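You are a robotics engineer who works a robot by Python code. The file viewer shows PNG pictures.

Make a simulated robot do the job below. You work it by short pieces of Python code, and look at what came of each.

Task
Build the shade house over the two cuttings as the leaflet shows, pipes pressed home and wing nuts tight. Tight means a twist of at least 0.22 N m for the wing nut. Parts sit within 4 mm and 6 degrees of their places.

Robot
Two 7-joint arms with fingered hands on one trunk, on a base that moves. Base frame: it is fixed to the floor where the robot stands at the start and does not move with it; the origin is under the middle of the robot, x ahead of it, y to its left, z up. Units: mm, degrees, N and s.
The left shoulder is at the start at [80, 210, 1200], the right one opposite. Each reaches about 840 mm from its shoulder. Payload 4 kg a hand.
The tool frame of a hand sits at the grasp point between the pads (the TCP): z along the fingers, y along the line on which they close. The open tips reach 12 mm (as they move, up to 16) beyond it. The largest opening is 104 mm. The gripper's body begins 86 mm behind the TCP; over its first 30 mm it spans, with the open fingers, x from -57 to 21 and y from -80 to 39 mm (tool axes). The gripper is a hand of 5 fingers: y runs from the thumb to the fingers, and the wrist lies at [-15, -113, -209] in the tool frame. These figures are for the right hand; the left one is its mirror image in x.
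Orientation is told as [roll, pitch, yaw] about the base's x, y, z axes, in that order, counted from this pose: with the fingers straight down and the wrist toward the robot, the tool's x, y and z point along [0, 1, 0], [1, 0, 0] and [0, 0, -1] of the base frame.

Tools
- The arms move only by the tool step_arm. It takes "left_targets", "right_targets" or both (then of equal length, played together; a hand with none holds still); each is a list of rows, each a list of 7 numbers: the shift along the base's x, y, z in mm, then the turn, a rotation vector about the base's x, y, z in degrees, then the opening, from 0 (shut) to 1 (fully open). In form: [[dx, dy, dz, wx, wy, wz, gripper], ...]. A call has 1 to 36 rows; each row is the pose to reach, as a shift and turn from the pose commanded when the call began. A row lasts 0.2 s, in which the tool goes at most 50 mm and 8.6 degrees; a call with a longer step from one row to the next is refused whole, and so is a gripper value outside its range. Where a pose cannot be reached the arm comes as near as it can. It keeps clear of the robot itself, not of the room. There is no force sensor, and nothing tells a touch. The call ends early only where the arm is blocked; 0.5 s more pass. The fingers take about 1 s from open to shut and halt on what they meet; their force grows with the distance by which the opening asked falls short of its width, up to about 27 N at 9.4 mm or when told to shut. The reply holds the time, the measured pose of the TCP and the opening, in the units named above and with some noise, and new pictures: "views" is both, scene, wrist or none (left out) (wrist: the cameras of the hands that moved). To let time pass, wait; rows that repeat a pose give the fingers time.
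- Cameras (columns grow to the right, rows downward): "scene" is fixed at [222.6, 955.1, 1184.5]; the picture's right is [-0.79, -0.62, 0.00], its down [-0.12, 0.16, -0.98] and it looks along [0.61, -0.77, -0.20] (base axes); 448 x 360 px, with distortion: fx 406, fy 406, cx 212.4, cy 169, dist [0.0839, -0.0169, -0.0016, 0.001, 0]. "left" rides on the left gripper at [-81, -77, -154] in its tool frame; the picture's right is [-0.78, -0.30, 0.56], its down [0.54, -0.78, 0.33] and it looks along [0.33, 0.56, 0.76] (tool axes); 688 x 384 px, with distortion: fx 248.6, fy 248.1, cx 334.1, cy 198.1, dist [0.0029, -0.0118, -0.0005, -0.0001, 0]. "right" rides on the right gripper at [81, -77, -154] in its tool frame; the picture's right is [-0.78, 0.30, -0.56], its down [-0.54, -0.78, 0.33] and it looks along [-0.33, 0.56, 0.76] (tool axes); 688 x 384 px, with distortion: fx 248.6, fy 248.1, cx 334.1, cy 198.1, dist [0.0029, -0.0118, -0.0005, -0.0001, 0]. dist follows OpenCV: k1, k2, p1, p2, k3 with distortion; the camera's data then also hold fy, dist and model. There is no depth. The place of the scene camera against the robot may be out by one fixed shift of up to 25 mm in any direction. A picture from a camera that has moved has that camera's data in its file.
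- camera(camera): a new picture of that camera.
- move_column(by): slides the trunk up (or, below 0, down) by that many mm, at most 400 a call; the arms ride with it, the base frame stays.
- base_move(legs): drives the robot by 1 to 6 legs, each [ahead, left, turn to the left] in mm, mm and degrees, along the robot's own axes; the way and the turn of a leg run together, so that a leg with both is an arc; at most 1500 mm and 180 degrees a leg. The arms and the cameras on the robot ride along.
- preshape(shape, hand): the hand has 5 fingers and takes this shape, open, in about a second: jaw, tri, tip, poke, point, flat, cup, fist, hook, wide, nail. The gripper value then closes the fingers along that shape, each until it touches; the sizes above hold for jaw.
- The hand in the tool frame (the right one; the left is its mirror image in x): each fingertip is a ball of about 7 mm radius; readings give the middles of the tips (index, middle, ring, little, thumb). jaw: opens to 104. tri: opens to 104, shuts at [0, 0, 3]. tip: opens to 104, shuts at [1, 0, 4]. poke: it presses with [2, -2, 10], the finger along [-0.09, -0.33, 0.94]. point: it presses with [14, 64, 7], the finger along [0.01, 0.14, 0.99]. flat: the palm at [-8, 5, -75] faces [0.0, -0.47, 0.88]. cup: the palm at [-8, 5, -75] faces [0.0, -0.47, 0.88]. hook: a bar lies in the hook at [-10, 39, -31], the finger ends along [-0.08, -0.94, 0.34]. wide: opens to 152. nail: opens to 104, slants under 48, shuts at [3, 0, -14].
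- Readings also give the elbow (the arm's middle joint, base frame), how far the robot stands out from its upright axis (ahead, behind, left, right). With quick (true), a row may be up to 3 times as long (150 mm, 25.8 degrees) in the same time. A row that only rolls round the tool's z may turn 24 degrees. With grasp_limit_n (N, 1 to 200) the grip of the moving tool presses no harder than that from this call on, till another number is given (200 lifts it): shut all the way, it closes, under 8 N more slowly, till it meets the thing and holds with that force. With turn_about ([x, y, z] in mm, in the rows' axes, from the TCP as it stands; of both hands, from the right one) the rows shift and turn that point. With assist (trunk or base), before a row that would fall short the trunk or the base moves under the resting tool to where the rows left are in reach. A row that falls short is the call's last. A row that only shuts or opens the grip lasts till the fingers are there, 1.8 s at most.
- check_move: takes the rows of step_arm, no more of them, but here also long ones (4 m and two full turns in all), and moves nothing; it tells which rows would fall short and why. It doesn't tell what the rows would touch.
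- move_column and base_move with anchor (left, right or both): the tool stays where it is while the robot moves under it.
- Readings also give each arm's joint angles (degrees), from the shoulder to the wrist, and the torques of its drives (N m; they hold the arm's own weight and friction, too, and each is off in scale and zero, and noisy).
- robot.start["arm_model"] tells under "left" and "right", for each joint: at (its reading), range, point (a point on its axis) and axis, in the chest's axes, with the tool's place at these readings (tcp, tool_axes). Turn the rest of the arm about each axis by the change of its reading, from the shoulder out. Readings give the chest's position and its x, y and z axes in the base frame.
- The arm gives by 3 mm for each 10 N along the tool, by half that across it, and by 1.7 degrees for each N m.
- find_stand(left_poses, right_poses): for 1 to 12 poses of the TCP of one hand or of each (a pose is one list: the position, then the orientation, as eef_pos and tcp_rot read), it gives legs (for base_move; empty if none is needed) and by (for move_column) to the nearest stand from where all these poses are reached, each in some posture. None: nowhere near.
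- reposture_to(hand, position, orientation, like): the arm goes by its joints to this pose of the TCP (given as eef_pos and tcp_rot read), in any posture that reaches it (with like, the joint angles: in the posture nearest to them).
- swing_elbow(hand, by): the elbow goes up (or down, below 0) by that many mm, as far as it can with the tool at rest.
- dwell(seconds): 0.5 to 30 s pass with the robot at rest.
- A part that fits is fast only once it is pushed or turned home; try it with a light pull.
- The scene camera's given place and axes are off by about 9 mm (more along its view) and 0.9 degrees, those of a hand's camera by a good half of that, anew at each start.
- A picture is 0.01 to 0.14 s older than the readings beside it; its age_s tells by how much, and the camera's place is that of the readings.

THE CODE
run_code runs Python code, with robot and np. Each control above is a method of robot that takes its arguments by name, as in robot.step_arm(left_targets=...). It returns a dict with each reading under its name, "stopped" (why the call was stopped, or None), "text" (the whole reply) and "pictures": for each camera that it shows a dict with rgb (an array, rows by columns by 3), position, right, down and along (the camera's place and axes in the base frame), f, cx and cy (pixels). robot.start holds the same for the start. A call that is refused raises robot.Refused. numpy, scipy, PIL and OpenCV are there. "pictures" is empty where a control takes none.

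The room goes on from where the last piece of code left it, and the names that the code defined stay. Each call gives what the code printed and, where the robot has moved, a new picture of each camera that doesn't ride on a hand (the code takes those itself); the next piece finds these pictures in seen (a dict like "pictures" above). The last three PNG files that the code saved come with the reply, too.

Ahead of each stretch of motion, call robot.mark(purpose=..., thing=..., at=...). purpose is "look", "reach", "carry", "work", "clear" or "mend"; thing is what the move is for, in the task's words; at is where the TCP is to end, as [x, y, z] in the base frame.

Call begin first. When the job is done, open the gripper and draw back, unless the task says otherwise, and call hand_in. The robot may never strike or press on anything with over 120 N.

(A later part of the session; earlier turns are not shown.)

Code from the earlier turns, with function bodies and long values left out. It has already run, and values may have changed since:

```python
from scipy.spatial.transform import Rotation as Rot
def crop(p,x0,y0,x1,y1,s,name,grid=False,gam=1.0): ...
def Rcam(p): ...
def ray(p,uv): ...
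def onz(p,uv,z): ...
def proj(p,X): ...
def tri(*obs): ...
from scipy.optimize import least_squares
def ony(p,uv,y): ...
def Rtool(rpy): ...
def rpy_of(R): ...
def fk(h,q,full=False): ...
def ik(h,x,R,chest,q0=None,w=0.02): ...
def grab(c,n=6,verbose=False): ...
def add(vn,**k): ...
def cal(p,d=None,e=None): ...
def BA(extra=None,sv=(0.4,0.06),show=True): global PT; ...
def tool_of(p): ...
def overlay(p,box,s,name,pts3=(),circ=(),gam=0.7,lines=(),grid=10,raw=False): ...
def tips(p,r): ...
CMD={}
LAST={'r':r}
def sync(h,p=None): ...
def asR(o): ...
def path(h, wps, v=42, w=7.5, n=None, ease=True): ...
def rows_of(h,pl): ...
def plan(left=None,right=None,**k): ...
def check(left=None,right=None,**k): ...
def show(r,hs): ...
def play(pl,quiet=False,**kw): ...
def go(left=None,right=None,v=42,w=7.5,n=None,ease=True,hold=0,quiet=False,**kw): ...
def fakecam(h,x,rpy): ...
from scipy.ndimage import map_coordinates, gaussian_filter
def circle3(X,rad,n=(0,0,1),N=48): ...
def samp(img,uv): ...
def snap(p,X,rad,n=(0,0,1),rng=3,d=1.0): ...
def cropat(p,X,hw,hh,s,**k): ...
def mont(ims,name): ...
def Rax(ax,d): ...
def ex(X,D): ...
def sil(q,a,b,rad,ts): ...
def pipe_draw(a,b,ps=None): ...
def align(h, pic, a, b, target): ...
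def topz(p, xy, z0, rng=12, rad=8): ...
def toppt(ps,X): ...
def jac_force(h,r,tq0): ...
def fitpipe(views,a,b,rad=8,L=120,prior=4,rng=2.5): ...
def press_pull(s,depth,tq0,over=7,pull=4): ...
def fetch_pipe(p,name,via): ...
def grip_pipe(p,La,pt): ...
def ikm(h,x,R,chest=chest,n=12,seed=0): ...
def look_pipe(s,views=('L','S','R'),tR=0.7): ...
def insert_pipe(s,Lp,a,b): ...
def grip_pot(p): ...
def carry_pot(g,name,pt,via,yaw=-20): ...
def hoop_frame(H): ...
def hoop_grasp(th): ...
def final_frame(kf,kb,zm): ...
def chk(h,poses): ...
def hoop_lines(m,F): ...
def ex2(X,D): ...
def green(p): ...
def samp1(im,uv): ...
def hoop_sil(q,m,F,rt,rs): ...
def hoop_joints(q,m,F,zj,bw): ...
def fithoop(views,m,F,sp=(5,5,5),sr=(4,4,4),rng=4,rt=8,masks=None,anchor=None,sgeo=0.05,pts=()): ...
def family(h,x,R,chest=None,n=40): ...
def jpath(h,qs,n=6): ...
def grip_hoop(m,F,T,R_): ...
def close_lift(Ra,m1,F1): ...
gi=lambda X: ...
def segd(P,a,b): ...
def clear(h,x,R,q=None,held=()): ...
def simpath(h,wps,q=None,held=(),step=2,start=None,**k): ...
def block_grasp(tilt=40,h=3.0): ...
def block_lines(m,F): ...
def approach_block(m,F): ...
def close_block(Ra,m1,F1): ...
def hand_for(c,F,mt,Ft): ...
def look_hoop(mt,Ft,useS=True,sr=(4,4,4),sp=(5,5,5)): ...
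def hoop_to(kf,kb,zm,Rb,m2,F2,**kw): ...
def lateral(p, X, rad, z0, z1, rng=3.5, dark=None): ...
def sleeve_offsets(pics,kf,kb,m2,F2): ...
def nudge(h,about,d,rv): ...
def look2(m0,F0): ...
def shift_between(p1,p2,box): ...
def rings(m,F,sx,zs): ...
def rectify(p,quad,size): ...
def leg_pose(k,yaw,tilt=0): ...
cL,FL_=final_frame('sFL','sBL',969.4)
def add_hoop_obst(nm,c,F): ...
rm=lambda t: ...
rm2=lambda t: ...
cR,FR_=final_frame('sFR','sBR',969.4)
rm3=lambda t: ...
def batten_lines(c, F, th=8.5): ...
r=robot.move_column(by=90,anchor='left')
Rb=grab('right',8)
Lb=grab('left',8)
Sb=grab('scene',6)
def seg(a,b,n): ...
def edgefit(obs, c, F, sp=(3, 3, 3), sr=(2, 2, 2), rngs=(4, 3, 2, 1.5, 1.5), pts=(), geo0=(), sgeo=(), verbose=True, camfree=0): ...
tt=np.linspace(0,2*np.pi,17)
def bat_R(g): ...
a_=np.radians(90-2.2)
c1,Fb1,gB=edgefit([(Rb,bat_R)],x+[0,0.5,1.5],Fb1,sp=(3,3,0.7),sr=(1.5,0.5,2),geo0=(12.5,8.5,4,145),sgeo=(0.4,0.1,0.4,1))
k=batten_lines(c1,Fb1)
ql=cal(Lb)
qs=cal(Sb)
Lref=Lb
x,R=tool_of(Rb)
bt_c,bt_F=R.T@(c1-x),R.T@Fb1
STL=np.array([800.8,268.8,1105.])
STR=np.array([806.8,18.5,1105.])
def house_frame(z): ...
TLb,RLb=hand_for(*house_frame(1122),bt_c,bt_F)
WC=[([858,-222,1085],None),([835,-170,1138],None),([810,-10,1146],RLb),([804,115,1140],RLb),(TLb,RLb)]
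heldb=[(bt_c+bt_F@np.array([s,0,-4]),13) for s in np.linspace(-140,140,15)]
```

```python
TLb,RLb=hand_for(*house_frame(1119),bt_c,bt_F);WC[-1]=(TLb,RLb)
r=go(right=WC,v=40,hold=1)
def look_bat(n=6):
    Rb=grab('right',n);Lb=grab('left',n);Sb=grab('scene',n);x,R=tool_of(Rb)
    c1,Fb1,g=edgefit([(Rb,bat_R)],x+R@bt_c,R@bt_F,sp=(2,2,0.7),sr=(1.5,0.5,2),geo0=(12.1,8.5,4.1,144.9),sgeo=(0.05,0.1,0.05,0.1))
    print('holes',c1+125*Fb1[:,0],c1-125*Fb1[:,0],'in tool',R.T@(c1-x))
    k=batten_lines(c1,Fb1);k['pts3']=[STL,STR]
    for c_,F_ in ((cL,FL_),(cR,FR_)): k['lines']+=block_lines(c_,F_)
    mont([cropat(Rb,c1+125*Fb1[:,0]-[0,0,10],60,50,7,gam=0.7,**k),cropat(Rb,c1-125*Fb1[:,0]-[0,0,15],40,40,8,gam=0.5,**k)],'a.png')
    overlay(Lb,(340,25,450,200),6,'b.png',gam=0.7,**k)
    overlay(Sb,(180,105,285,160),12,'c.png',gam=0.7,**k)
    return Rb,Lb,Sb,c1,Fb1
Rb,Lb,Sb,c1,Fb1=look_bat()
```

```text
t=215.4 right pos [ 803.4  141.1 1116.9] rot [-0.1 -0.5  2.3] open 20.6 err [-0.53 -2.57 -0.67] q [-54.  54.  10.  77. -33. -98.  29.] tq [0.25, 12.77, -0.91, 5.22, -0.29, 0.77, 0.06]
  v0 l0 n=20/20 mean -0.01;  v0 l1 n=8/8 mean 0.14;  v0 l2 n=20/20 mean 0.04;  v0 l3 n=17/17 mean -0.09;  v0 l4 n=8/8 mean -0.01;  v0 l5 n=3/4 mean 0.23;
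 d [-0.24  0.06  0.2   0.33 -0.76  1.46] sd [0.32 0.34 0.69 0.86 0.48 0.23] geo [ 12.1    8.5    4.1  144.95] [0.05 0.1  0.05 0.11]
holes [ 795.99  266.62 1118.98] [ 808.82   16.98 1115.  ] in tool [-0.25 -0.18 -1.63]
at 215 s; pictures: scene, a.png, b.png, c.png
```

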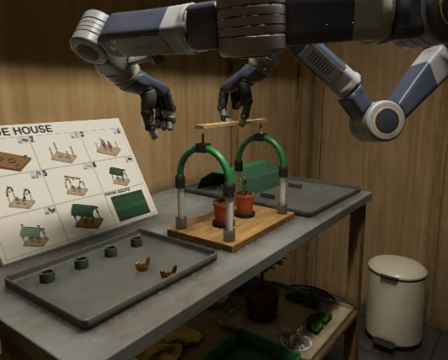

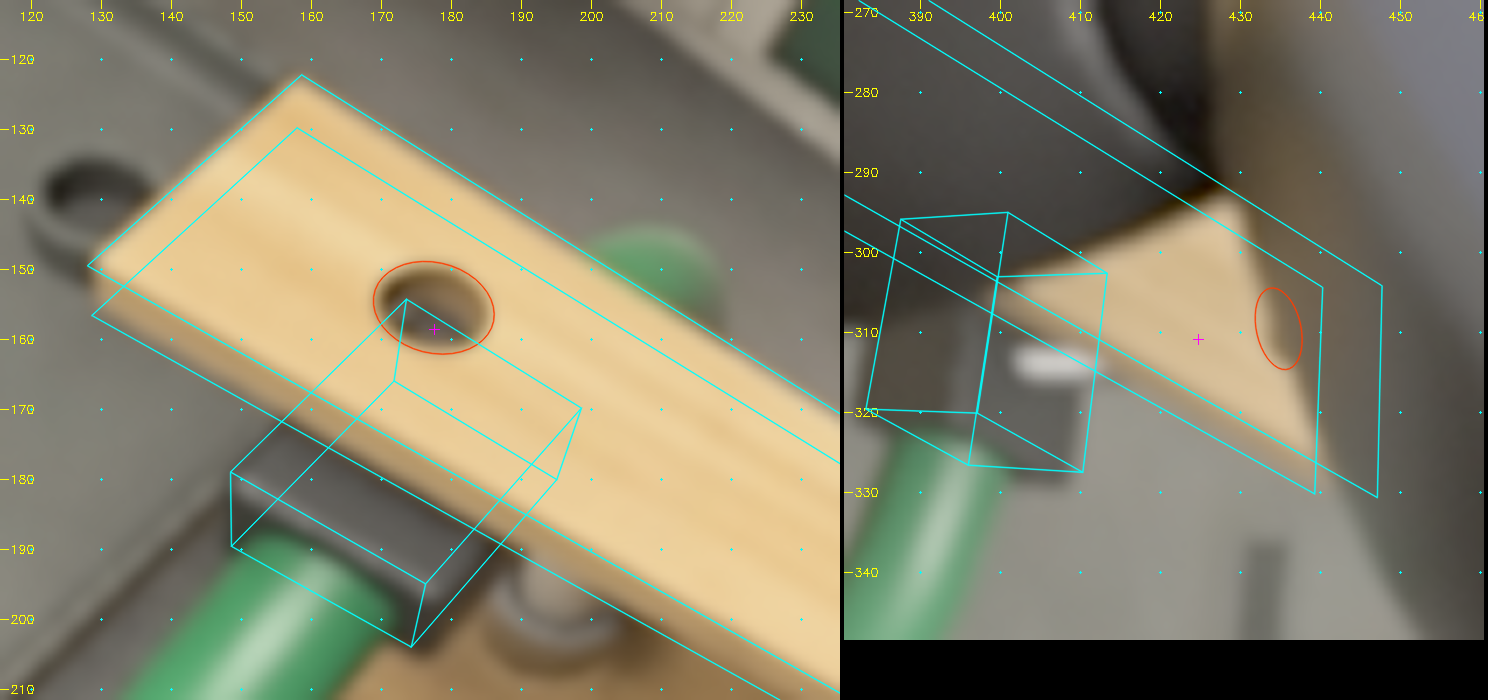

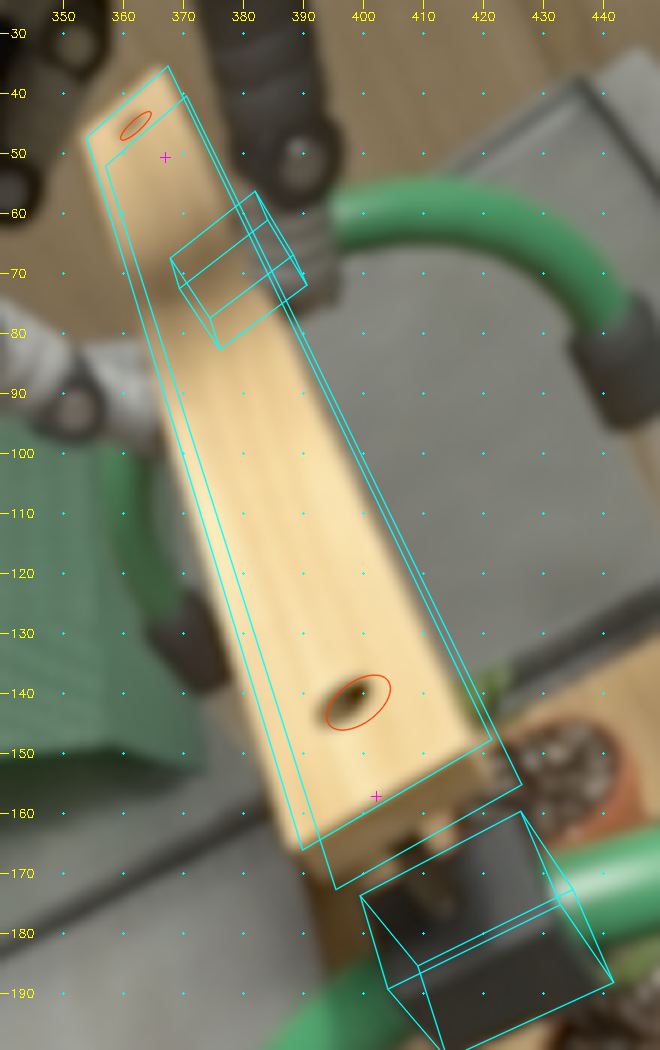

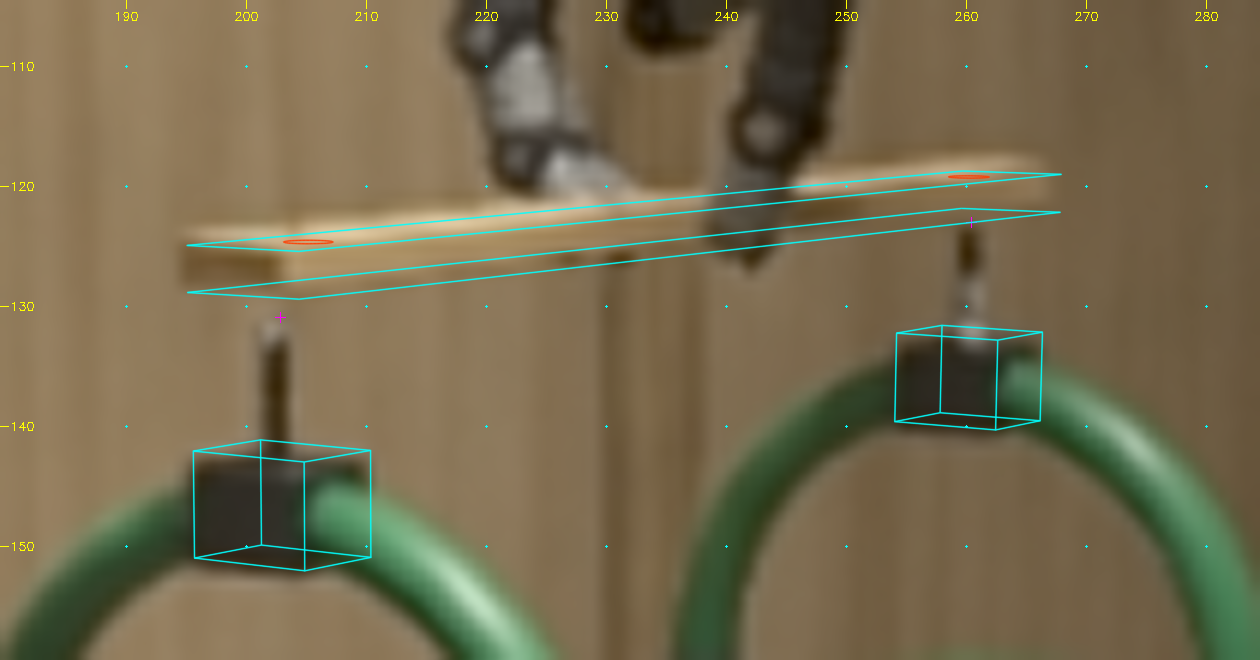

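```python
print([shift_between(Lref,Lb,b) for b in ((440,160,520,260),(305,95,345,190),(430,60,480,130))])
def register(p,pref,boxes):
    # give p the pose of pref, turned so that the fixed background agrees
    s=np.array([shift_between(pref,p,b) for b in boxes]);u=np.array([[(b[0]+b[2])/2,(b[1]+b[3])/2] for b in boxes])
    q=dict(p)
    for k_ in('position','right','down','along'): q[k_]=np.array(pref[k_]).copy()
    X=np.array([ (lambda o,d:o+400*d)(*ray(pref,uu)) for uu in u]);R0=Rcam(pref)
    def f(v):
        q['right'],q['down'],q['along']=(R0@Rot.from_rotvec(np.radians(v)).as_matrix()).T
        return np.concatenate([(proj(q,X)-u-s).ravel(),v*0.3])
    v=least_squares(f,np.zeros(3)).x;f(v);return q
LBX=((440,160,520,260),(305,95,345,190),(430,60,480,130))
def bat_L(g):
    w,th,rh,L=g
    return [seg([L-3,-w,0],[20,-w,0],20),seg([L,w-2,0],[L,-w+2,0],8),seg([L-3,w,0],[25,w,0],20),np.stack([125+rh*np.cos(tt),rh*np.sin(tt),0*tt],1)[2:-2],seg([-60,w,0],[-138,w,0],8),seg([-70,-w,0],[-138,-w,0],8),seg([-L,w-3,0],[-L,-w+3,0],6)]
def bat_S(g):
    w,th,rh,L=g
    return [seg([L-5,-w,0],[30,-w,0],15),seg([-60,-w,0],[-L+5,-w,0],10),seg([L,-w,-2],[L,-w,-th+2],3),seg([L,w,-2],[L,w,-th+2],3),seg([-L,w,-2],[-L,w,-th+2],3),seg([L,w-2,-th],[L,-w+2,-th],5),seg([L-5,w,0],[30,w,0],15)]
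Lq=register(Lb,Lref,LBX)
c2,F2b,g=edgefit([(Lq,bat_L),(Sb,bat_S)],c1+[1.5,1,2],Fb1,sp=(4,4,4),sr=(1.5,1.5,2),geo0=(12.1,8.5,4.1,144.9),sgeo=(0.2,0.7,0.1,0.3),rngs=(3,2,1.5,1.2,1.2))
print('holes',c2+125*F2b[:,0],c2-125*F2b[:,0],F2b[:,2])
k=batten_lines(c2,F2b,g[1]);k['pts3']=[[799.9,271.5,1103.7],[805.2,21.6,1104.1]]
overlay(Lq,(340,25,450,200),6,'b.png',gam=0.7,**k)
overlay(Sb,(180,105,285,160),12,'c.png',gam=0.7,**k)
mont([crop(Rb,135,135,215,215,9,None,grid=10,gam=0.6),crop(Rb,380,285,450,345,10,None,grid=10,gam=0.6)],'a.png')
```

```text
[[1.0800000429153442, 0.4300000071525574], [0.3100000023841858, 0.12999999523162842], [0.6499999761581421, -0.009999999776482582]]
  v0 l0 n=20/20 mean 0.06;  v0 l1 n=8/8 mean -0.15;  v0 l2 n=20/20 mean -0.01;  v0 l3 n=13/13 mean 0.4;  v0 l4 n=8/8 mean 0.01;  v0 l5 n=8/8 mean -0.08;  v0 l6 n=6/6 mean 0.06;  v1 l0 n=14/15 mean -0.25;  v1 l1 n=10/10 mean 0.04;  v1 l2 n=3/3 mean 0.3;  v1 l3 n=3/3 mean -0.49;  v1 l4 n=3/3 mean -0.41;  v1 l5 n=5/5 mean 0.18;  v1 l6 n=14/15 mean 0.5;
 d [2.47 0.93 0.83 2.17 0.04 0.02] sd [0.57 0.14 0.3  1.12 0.11 0.07] geo [ 12.18   9.17   4.   144.86] [0.1  0.67 0.13 0.26]
holes [ 796.4   270.03 1121.78] [ 809.31   20.39 1117.96] [ 0.05 -0.01  1.  ]
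at 215 s; pictures: b.png, c.png, a.png
```

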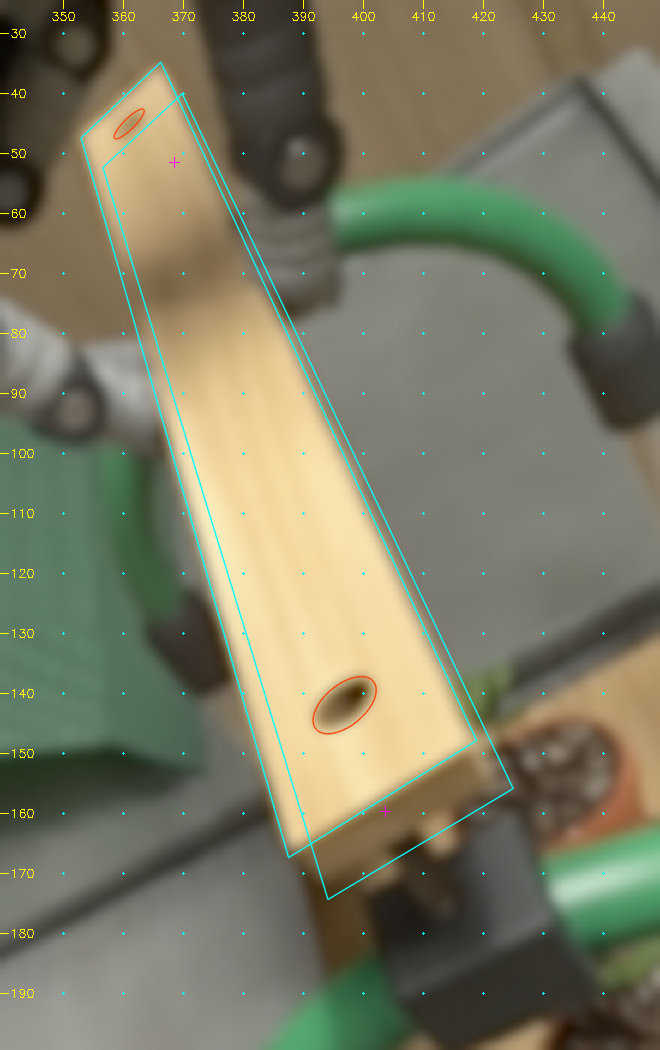

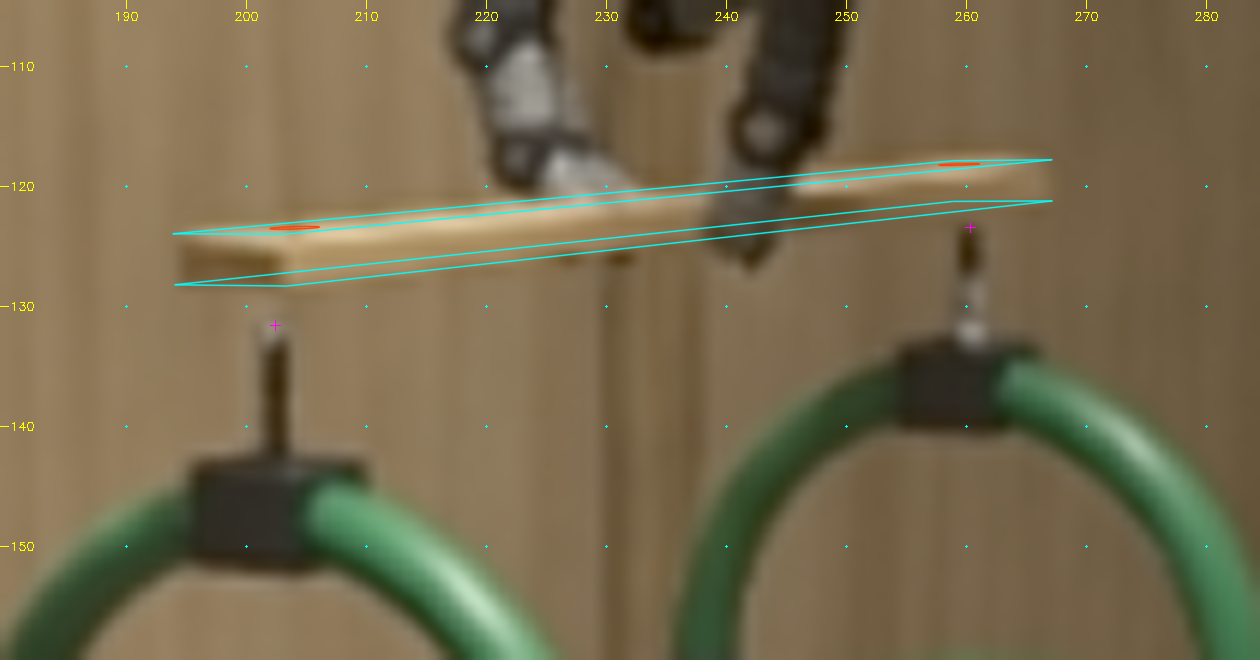

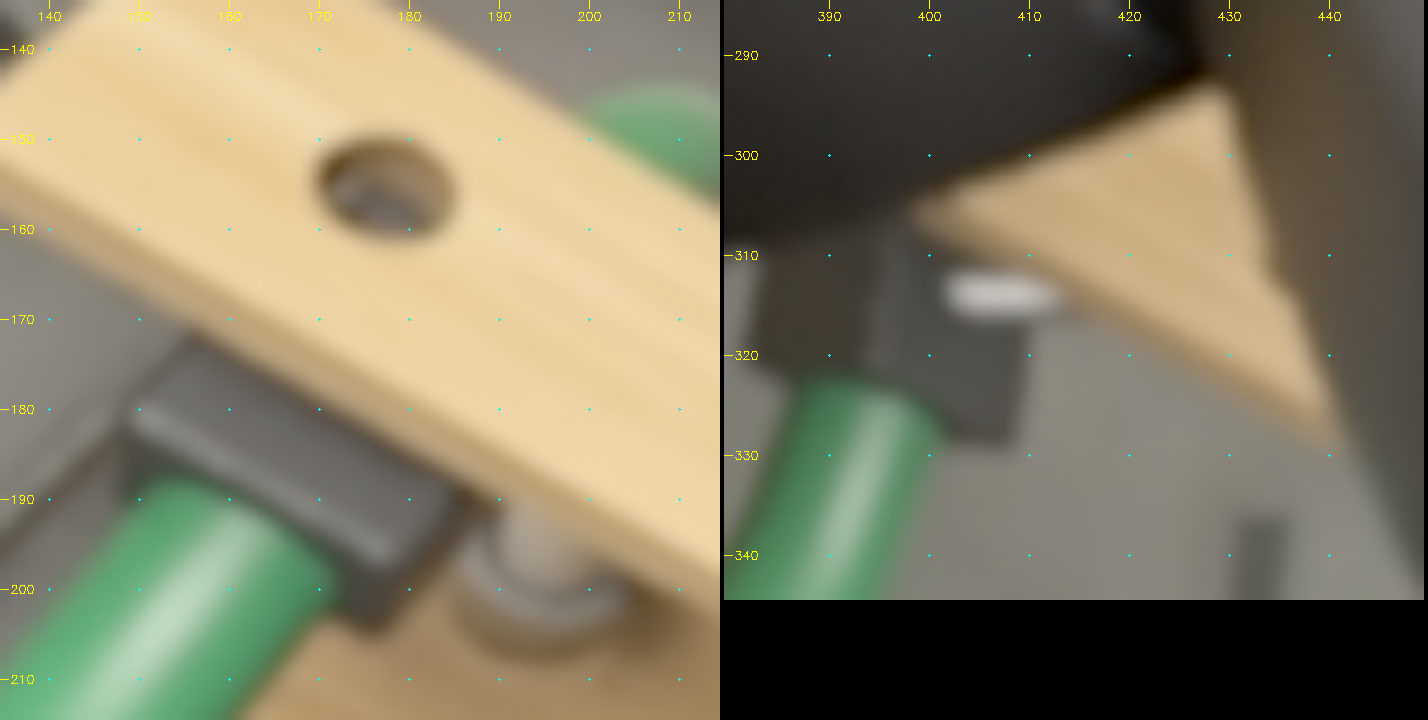

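```python
SL=np.array([799.9,271.3,1103.8]);SR=np.array([805.2,21.2,1104.0])
def bat_corr(c2,F2b,zbot,roll=0.5):
    hl,hr=c2+F2b@[125,0,-8.5],c2+F2b@[-125,0,-8.5];d=SL-SR;d[2]=0;d/=np.linalg.norm(d);cur=(hl-hr)/250
    rv=np.degrees(np.cross(cur,d));rv+=-roll*np.degrees(np.cross([0,0,1.],F2b[:,2])@d)*d
    mid=(hl+hr)/2;t=(SL+SR)/2-mid;t[2]=zbot-mid[2];print('left',SL-hl,'right',SR-hr,'rv',rv,'t',t);return nudge('right',mid,t,rv)
xn,Rn=bat_corr(c2,F2b,1106.5)
r=go(right=[(xn,Rn)],n=3,ease=False,hold=1)
def look_bat2(c,F):
    Rb=grab('right',4);Lb=grab('left',6);Sb=grab('scene',6);Lq=register(Lb,Lref,LBX[1:])
    c2,F2b,g=edgefit([(Lq,bat_L),(Sb,bat_S)],c,F,sp=(4,4,4),sr=(1.5,1.5,2),geo0=(12.15,8.7,4.1,144.9),sgeo=(0.1,0.3,0.1,0.2),rngs=(3,2,1.5,1.2,1.2))
    print('holes',c2+125*F2b[:,0],c2-125*F2b[:,0],F2b[:,2])
    k=batten_lines(c2,F2b,g[1]);k['pts3']=[SL,SR]
    mont([overlay(Lq,(340,25,450,200),5,None,gam=0.7,**k),overlay(Sb,(185,108,280,160),9,None,gam=0.7)],'b.png')
    mont([crop(Rb,135,125,215,205,9,None,grid=10,gam=0.6),crop(Rb,380,285,450,345,10,None,grid=10,gam=0.6)],'a.png')
    return Rb,Lq,Sb,c2,F2b
c_,F_=house_frame(1115);c_[:2]=((SL+SR)/2)[:2]
Rb,Lq,Sb,c2,F2b=look_bat2(c_,F_)
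_=bat_corr(c2,F2b,1106.5)
```

```text
left [ 3.89  1.16 -9.49] right [-3.72  0.7  -5.47] rv [-0.85 -1.34 -1.75] t [ 0.09  0.93 -4.88]
t=216.4 right pos [ 803.1  141.  1110.7] rot [-1.  -1.5  1.1] open 20.0 err [-0.72 -3.65 -2.05] q [-54.  54.   9.  76. -35. -98.  31.] tq [0.55, 13.17, -1.56, 4.74, -0.45, 0.8, 0.03]
  v0 l0 n=20/20 mean 0.13;  v0 l1 n=8/8 mean -0.1;  v0 l2 n=20/20 mean -0.02;  v0 l3 n=12/13 mean 0.24;  v0 l4 n=8/8 mean -0.38;  v0 l5 n=8/8 mean 0.11;  v0 l6 n=6/6 mean 0.06;  v1 l0 n=14/15 mean -0.44;  v1 l1 n=10/10 mean -0.0;  v1 l2 n=2/3 mean -0.18;  v1 l3 n=2/3 mean 0.02;  v1 l4 n=3/3 mean -0.2;  v1 l5 n=3/5 mean 0.49;  v1 l6 n=13/15 mean 0.7;
 d [ 1.58  0.7   0.5   1.97  0.06 -1.89] sd [0.58 0.17 0.34 1.28 0.12 0.09] geo [ 12.32   8.81   4.   144.88] [0.13 0.32 0.14 0.19]
holes [ 802.95  272.8  1115.3 ] [ 800.68   22.81 1115.7 ] [0.03 0.   1.  ]
left [-2.75 -1.49 -3.01] right [ 4.81 -1.6  -3.21] rv [ 0.11 -0.98  1.73] t [ 1.03 -1.55 -0.51]
at 216 s; pictures: scene, b.png, a.png
```

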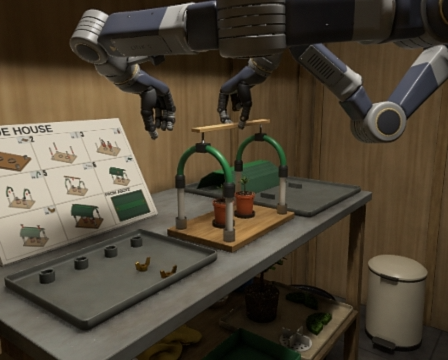

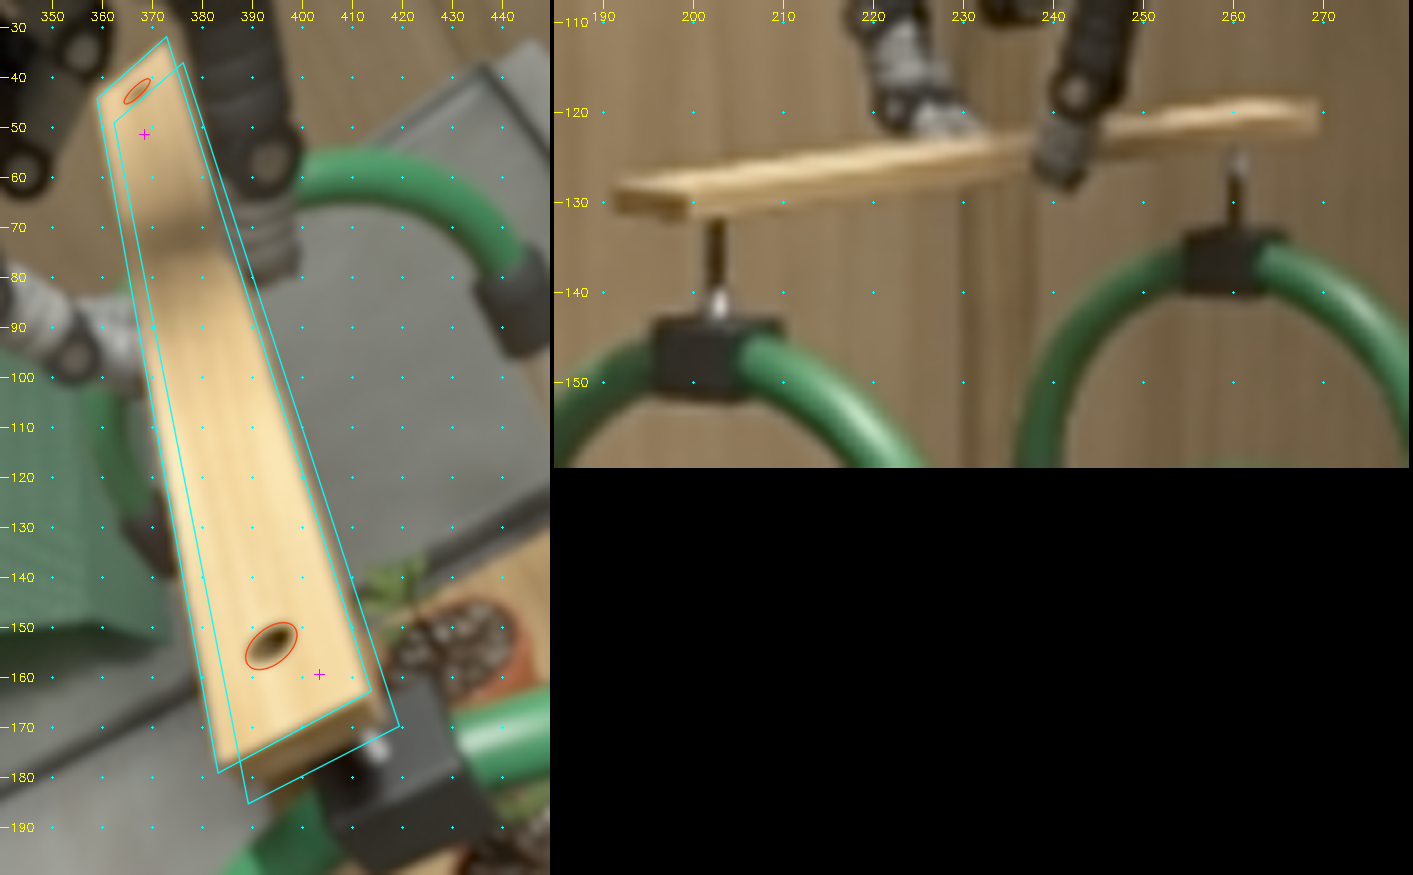

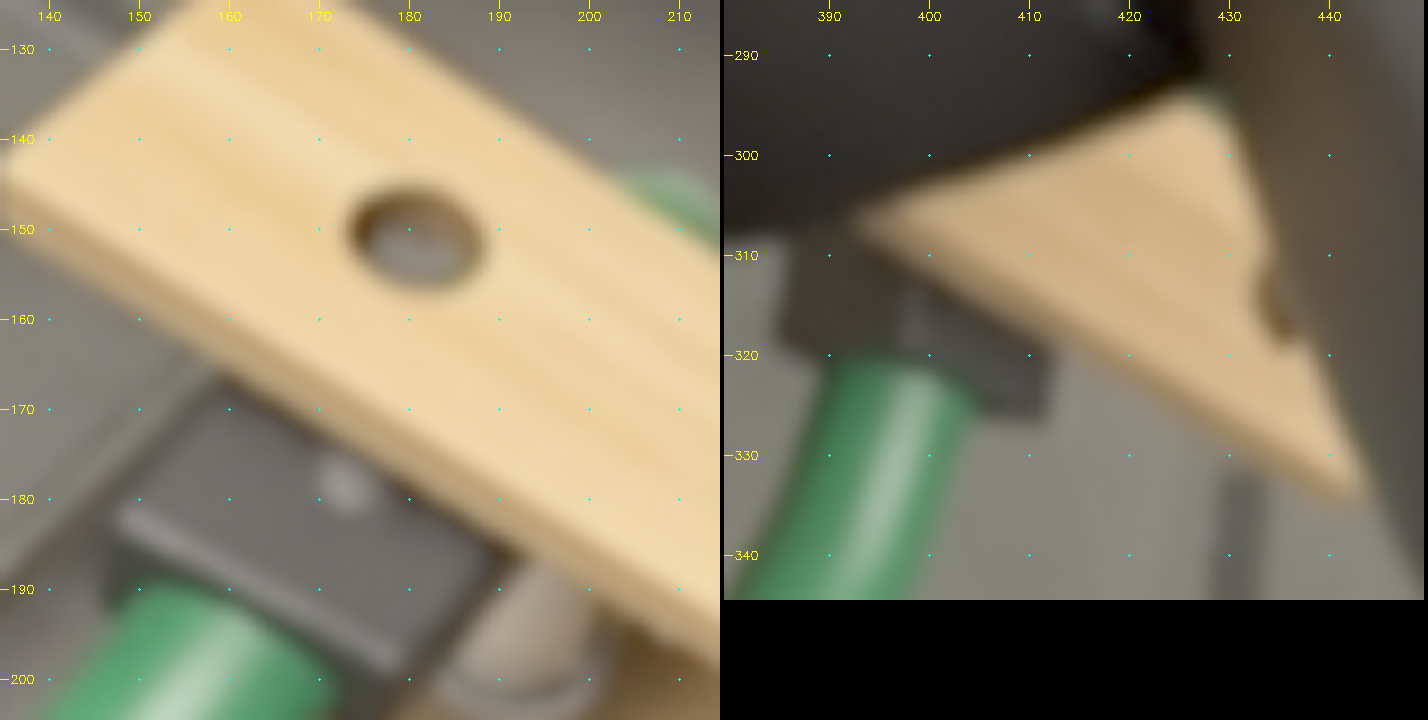

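```python
print(LAST['r']['right_fingertips'])
x,R=tool_of(Rb)
c1,Fb1,g=edgefit([(Rb,bat_R)],x+R@bt_c,R@bt_F,sp=(2,2,0.7),sr=(1.5,0.5,2),geo0=(12.1,8.5,4.1,144.9),sgeo=(0.05,0.1,0.05,0.1))
print('holes',c1+125*Fb1[:,0],c1-125*Fb1[:,0],'in tool',R.T@(c1-x),Fb1[:,2])
qh=cal(Rb)
for z in (1077,1079):
    print(z,'stud spot',onz(qh,(173.2,178.3),z),'block near corners',onz(qh,(146.5,182),z),onz(qh,(179,201),z))
crop(Rb,135,135,205,215,13,'a.png',grid=5,gam=0.5)
```

```text
[[8.0, 15.9, 3.4], [-8.9, 15.1, 3.9], [-24.9, -5.0, -65.7], [-36.3, -5.0, -70.4], [0.4, -17.7, 3.2]]
  v0 l0 n=20/20 mean 0.11;  v0 l1 n=8/8 mean 0.1;  v0 l2 n=20/20 mean -0.0;  v0 l3 n=17/17 mean 0.08;  v0 l4 n=8/8 mean 0.0;  v0 l5 n=3/4 mean 0.2;
 d [ 0.18  0.49  0.2  -0.26 -0.65 -0.56] sd [0.32 0.35 0.69 0.84 0.46 0.22] geo [ 12.1    8.5    4.1  144.93] [0.05 0.1  0.05 0.1 ]
holes [ 802.92  268.5  1113.1 ] [ 800.91   18.51 1114.52] in tool [ 0.17 -0.6  -1.63] [-0.02  0.01  1.  ]
1077 stud spot [ 800.16  267.76 1077.  ] block near corners [ 788.07  278.14 1077.  ] [ 787.85  255.06 1077.  ]
1079 stud spot [ 799.32  267.4  1079.  ] block near corners [ 787.35  277.67 1079.  ] [ 787.13  254.82 1079.  ]
at 216 s; pictures: a.png
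```

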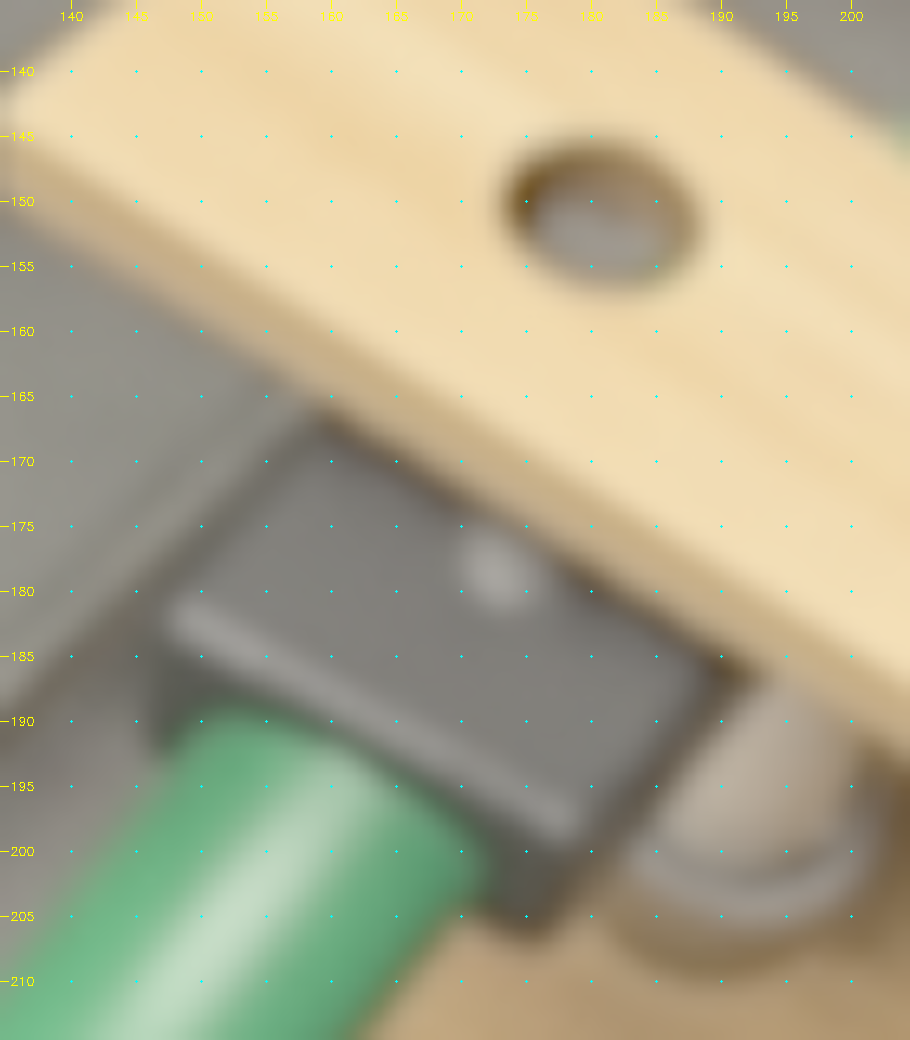

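```python
hl=c2+F2b@[125,0,-8.5]
xn,Rn=nudge('right',hl,[-2.7,-1.2,-0.5],[-2.0,0,0])
r=go(right=[(xn,Rn)],n=4,hold=1)
dR=Rax('x',-2.0);c_=hl+[-2.7,-1.2,-0.5]+dR@(c2-hl)
Rb,Lq,Sb,c2,F2b=look_bat2(c_,dR@F2b)
_=bat_corr(c2,F2b,1106.5)
def bat_right(Rb):
    x,R=tool_of(Rb)
    c1,Fb1,g=edgefit([(Rb,bat_R)],x+R@bt_c,R@bt_F,sp=(2,2,0.7),sr=(1.5,0.5,2),geo0=(12.1,8.5,4.1,144.9),sgeo=(0.05,0.1,0.05,0.1),verbose=False)
    print('R: holes',c1+125*Fb1[:,0],c1-125*Fb1[:,0],'in tool',R.T@(c1-x),Fb1[:,2]);return c1,Fb1
c1,Fb1=bat_right(Rb)
```

```text
t=217.5 right pos [ 800.1  140.1 1117.1] rot [-2.7 -1.5  1.2] open 20.0 err [-1.02 -3.64  0.38] q [-54.  54.   8.  76. -36. -99.  30.] tq [0.05, 13.67, -1.08, 5.18, -0.42, 0.59, 0.07]
  v0 l0 n=20/20 mean 0.04;  v0 l1 n=8/8 mean -0.3;  v0 l2 n=20/20 mean -0.11;  v0 l3 n=13/13 mean 0.4;  v0 l4 n=8/8 mean -0.21;  v0 l5 n=8/8 mean 0.04;  v0 l6 n=6/6 mean -0.07;  v1 l0 n=14/15 mean -0.55;  v1 l1 n=10/10 mean -0.06;  v1 l2 n=2/3 mean 0.15;  v1 l3 n=2/3 mean -0.05;  v1 l4 n=3/3 mean -0.5;  v1 l5 n=2/5 mean 0.45;  v1 l6 n=14/15 mean 0.6;
 d [ 0.44 -0.3   0.7   2.18 -0.27  0.59] sd [0.56 0.17 0.35 1.34 0.13 0.08] geo [ 12.32   8.77   3.93 144.86] [0.13 0.3  0.18 0.19]
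holes [ 799.33  272.39 1116.12] [ 799.57   22.51 1123.95] [0.07 0.03 1.  ]
left [ 1.19 -0.82 -3.85] right [  6.25  -1.05 -11.48] rv [ 1.84 -2.05  1.16] t [ 3.72 -0.93 -5.06]
R: holes [ 800.07  268.06 1114.  ] [ 799.79   18.22 1122.98] in tool [ 0.16 -0.56 -1.6 ] [-0.02  0.04  1.  ]
at 218 s; pictures: scene, b.png, a.png
```

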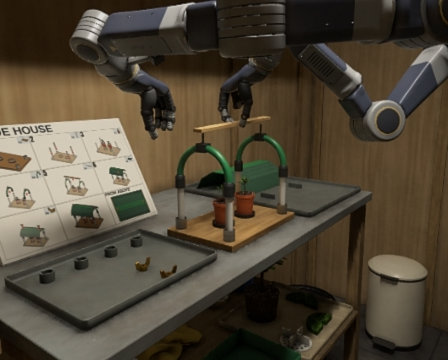

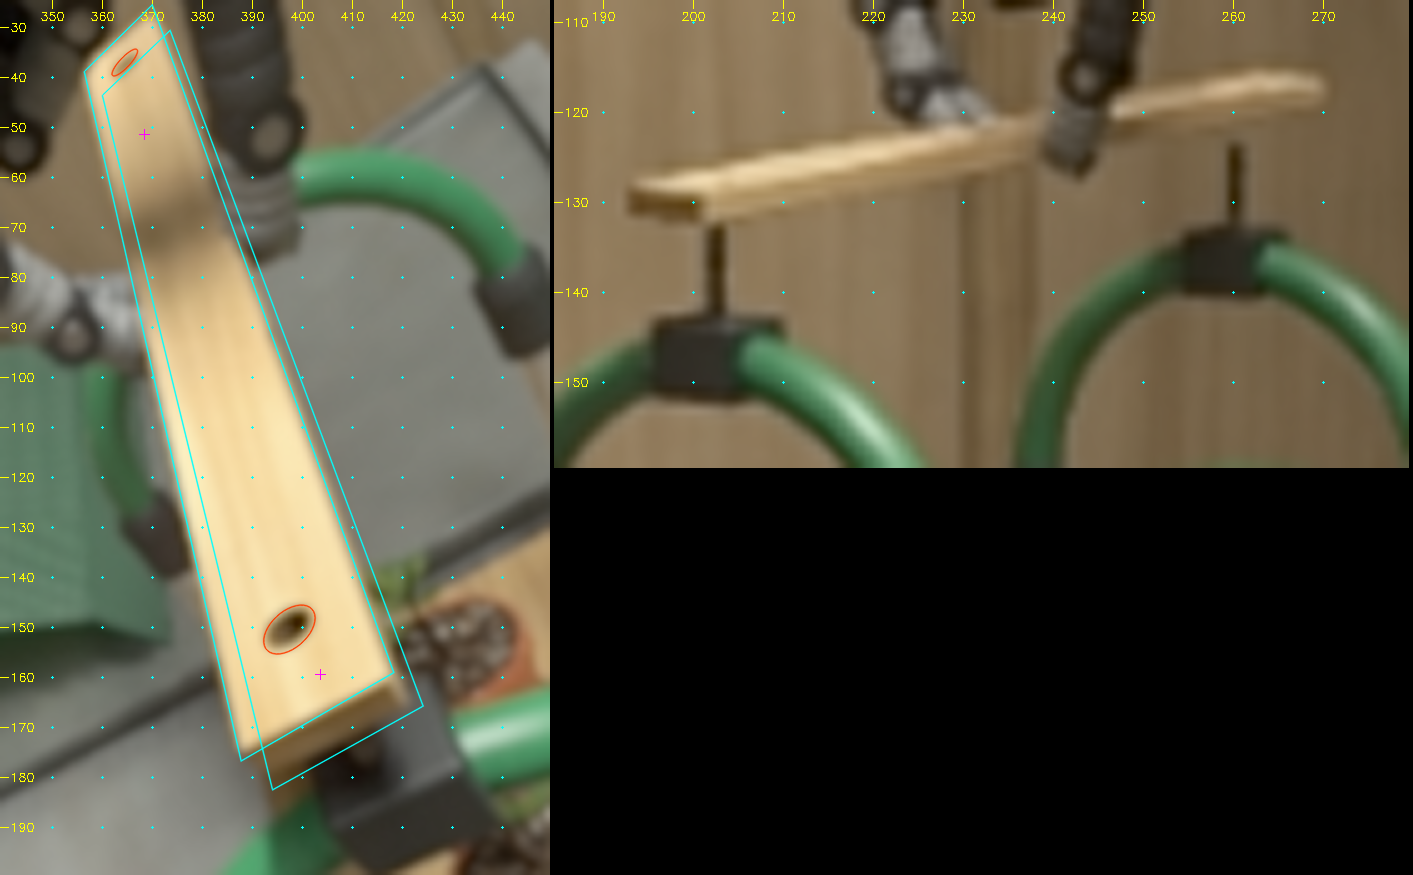

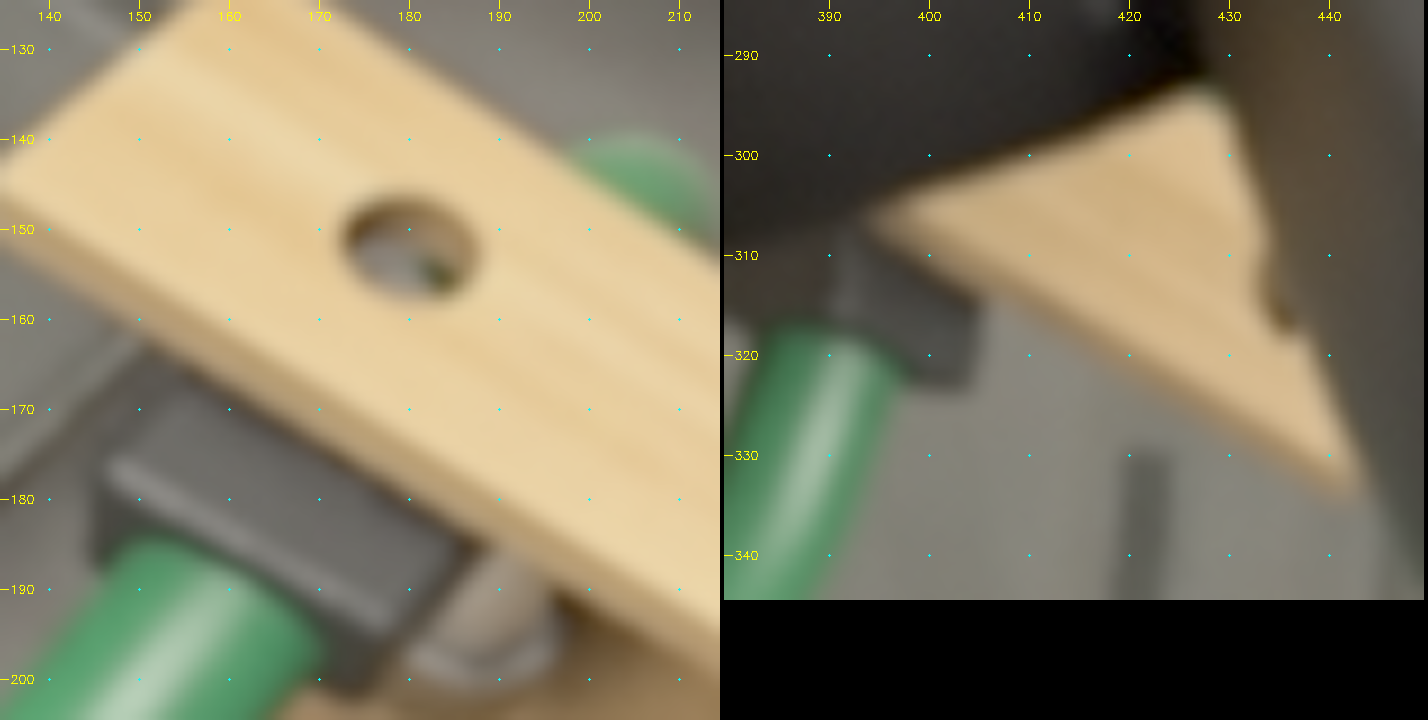

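```python
qh=cal(Rb);print([onz(qh,u,1077) for u in ((145,177),(178,197.5))])
r=go(right=[(CMD['right'][0]+[0.4,-0.9,-9],None)],n=4,hold=1)
Rb,Lq,Sb,c2,F2b=look_bat2(c2+[0.4,-0.9,-9],F2b)
_=bat_corr(c2,F2b,1106.5)
c1,Fb1=bat_right(Rb)
```

```text
[array([ 788.83,  279.71, 1077.  ]), array([ 788.22,  255.76, 1077.  ])]
t=218.7 right pos [ 801.6  140.1 1107.5] rot [-2.7 -1.5  1.2] open 20.0 err [ 0.08 -2.74 -0.22] q [-54.  53.   8.  76. -36. -98.  30.] tq [0.51, 13.06, -1.06, 4.9, -0.43, 0.76, 0.05]
  v0 l0 n=20/20 mean 0.14;  v0 l1 n=7/8 mean 0.14;  v0 l2 n=20/20 mean -0.2;  v0 l3 n=13/13 mean 0.29;  v0 l4 n=8/8 mean -0.14;  v0 l5 n=8/8 mean 0.1;  v0 l6 n=6/6 mean 0.33;  v1 l0 n=15/15 mean -0.49;  v1 l1 n=10/10 mean 0.26;  v1 l2 n=3/3 mean 0.19;  v1 l3 n=1/3 mean -0.62;  v1 l4 n=2/3 mean -0.01;  v1 l5 n=2/5 mean 0.44;  v1 l6 n=15/15 mean 0.42;
 d [ 0.3  -0.23 -0.24  2.14 -0.29  0.11] sd [0.51 0.17 0.32 1.29 0.12 0.09] geo [ 12.49   8.76   4.01 144.84] [0.15 0.3  0.13 0.2 ]
holes [ 799.75  271.8  1107.5 ] [ 800.36   21.89 1114.04] [0.11 0.03 0.99]
left [ 1.08 -0.28  4.75] right [ 5.77 -0.46 -1.59] rv [ 1.56 -3.12  1.07] t [ 3.42 -0.37  4.18]
R: holes [ 801.23  266.43 1104.  ] [ 800.98   16.61 1113.42] in tool [ 0.29 -0.55 -1.59] [-0.02  0.04  1.  ]
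at 219 s; pictures: scene, b.png, a.png
```

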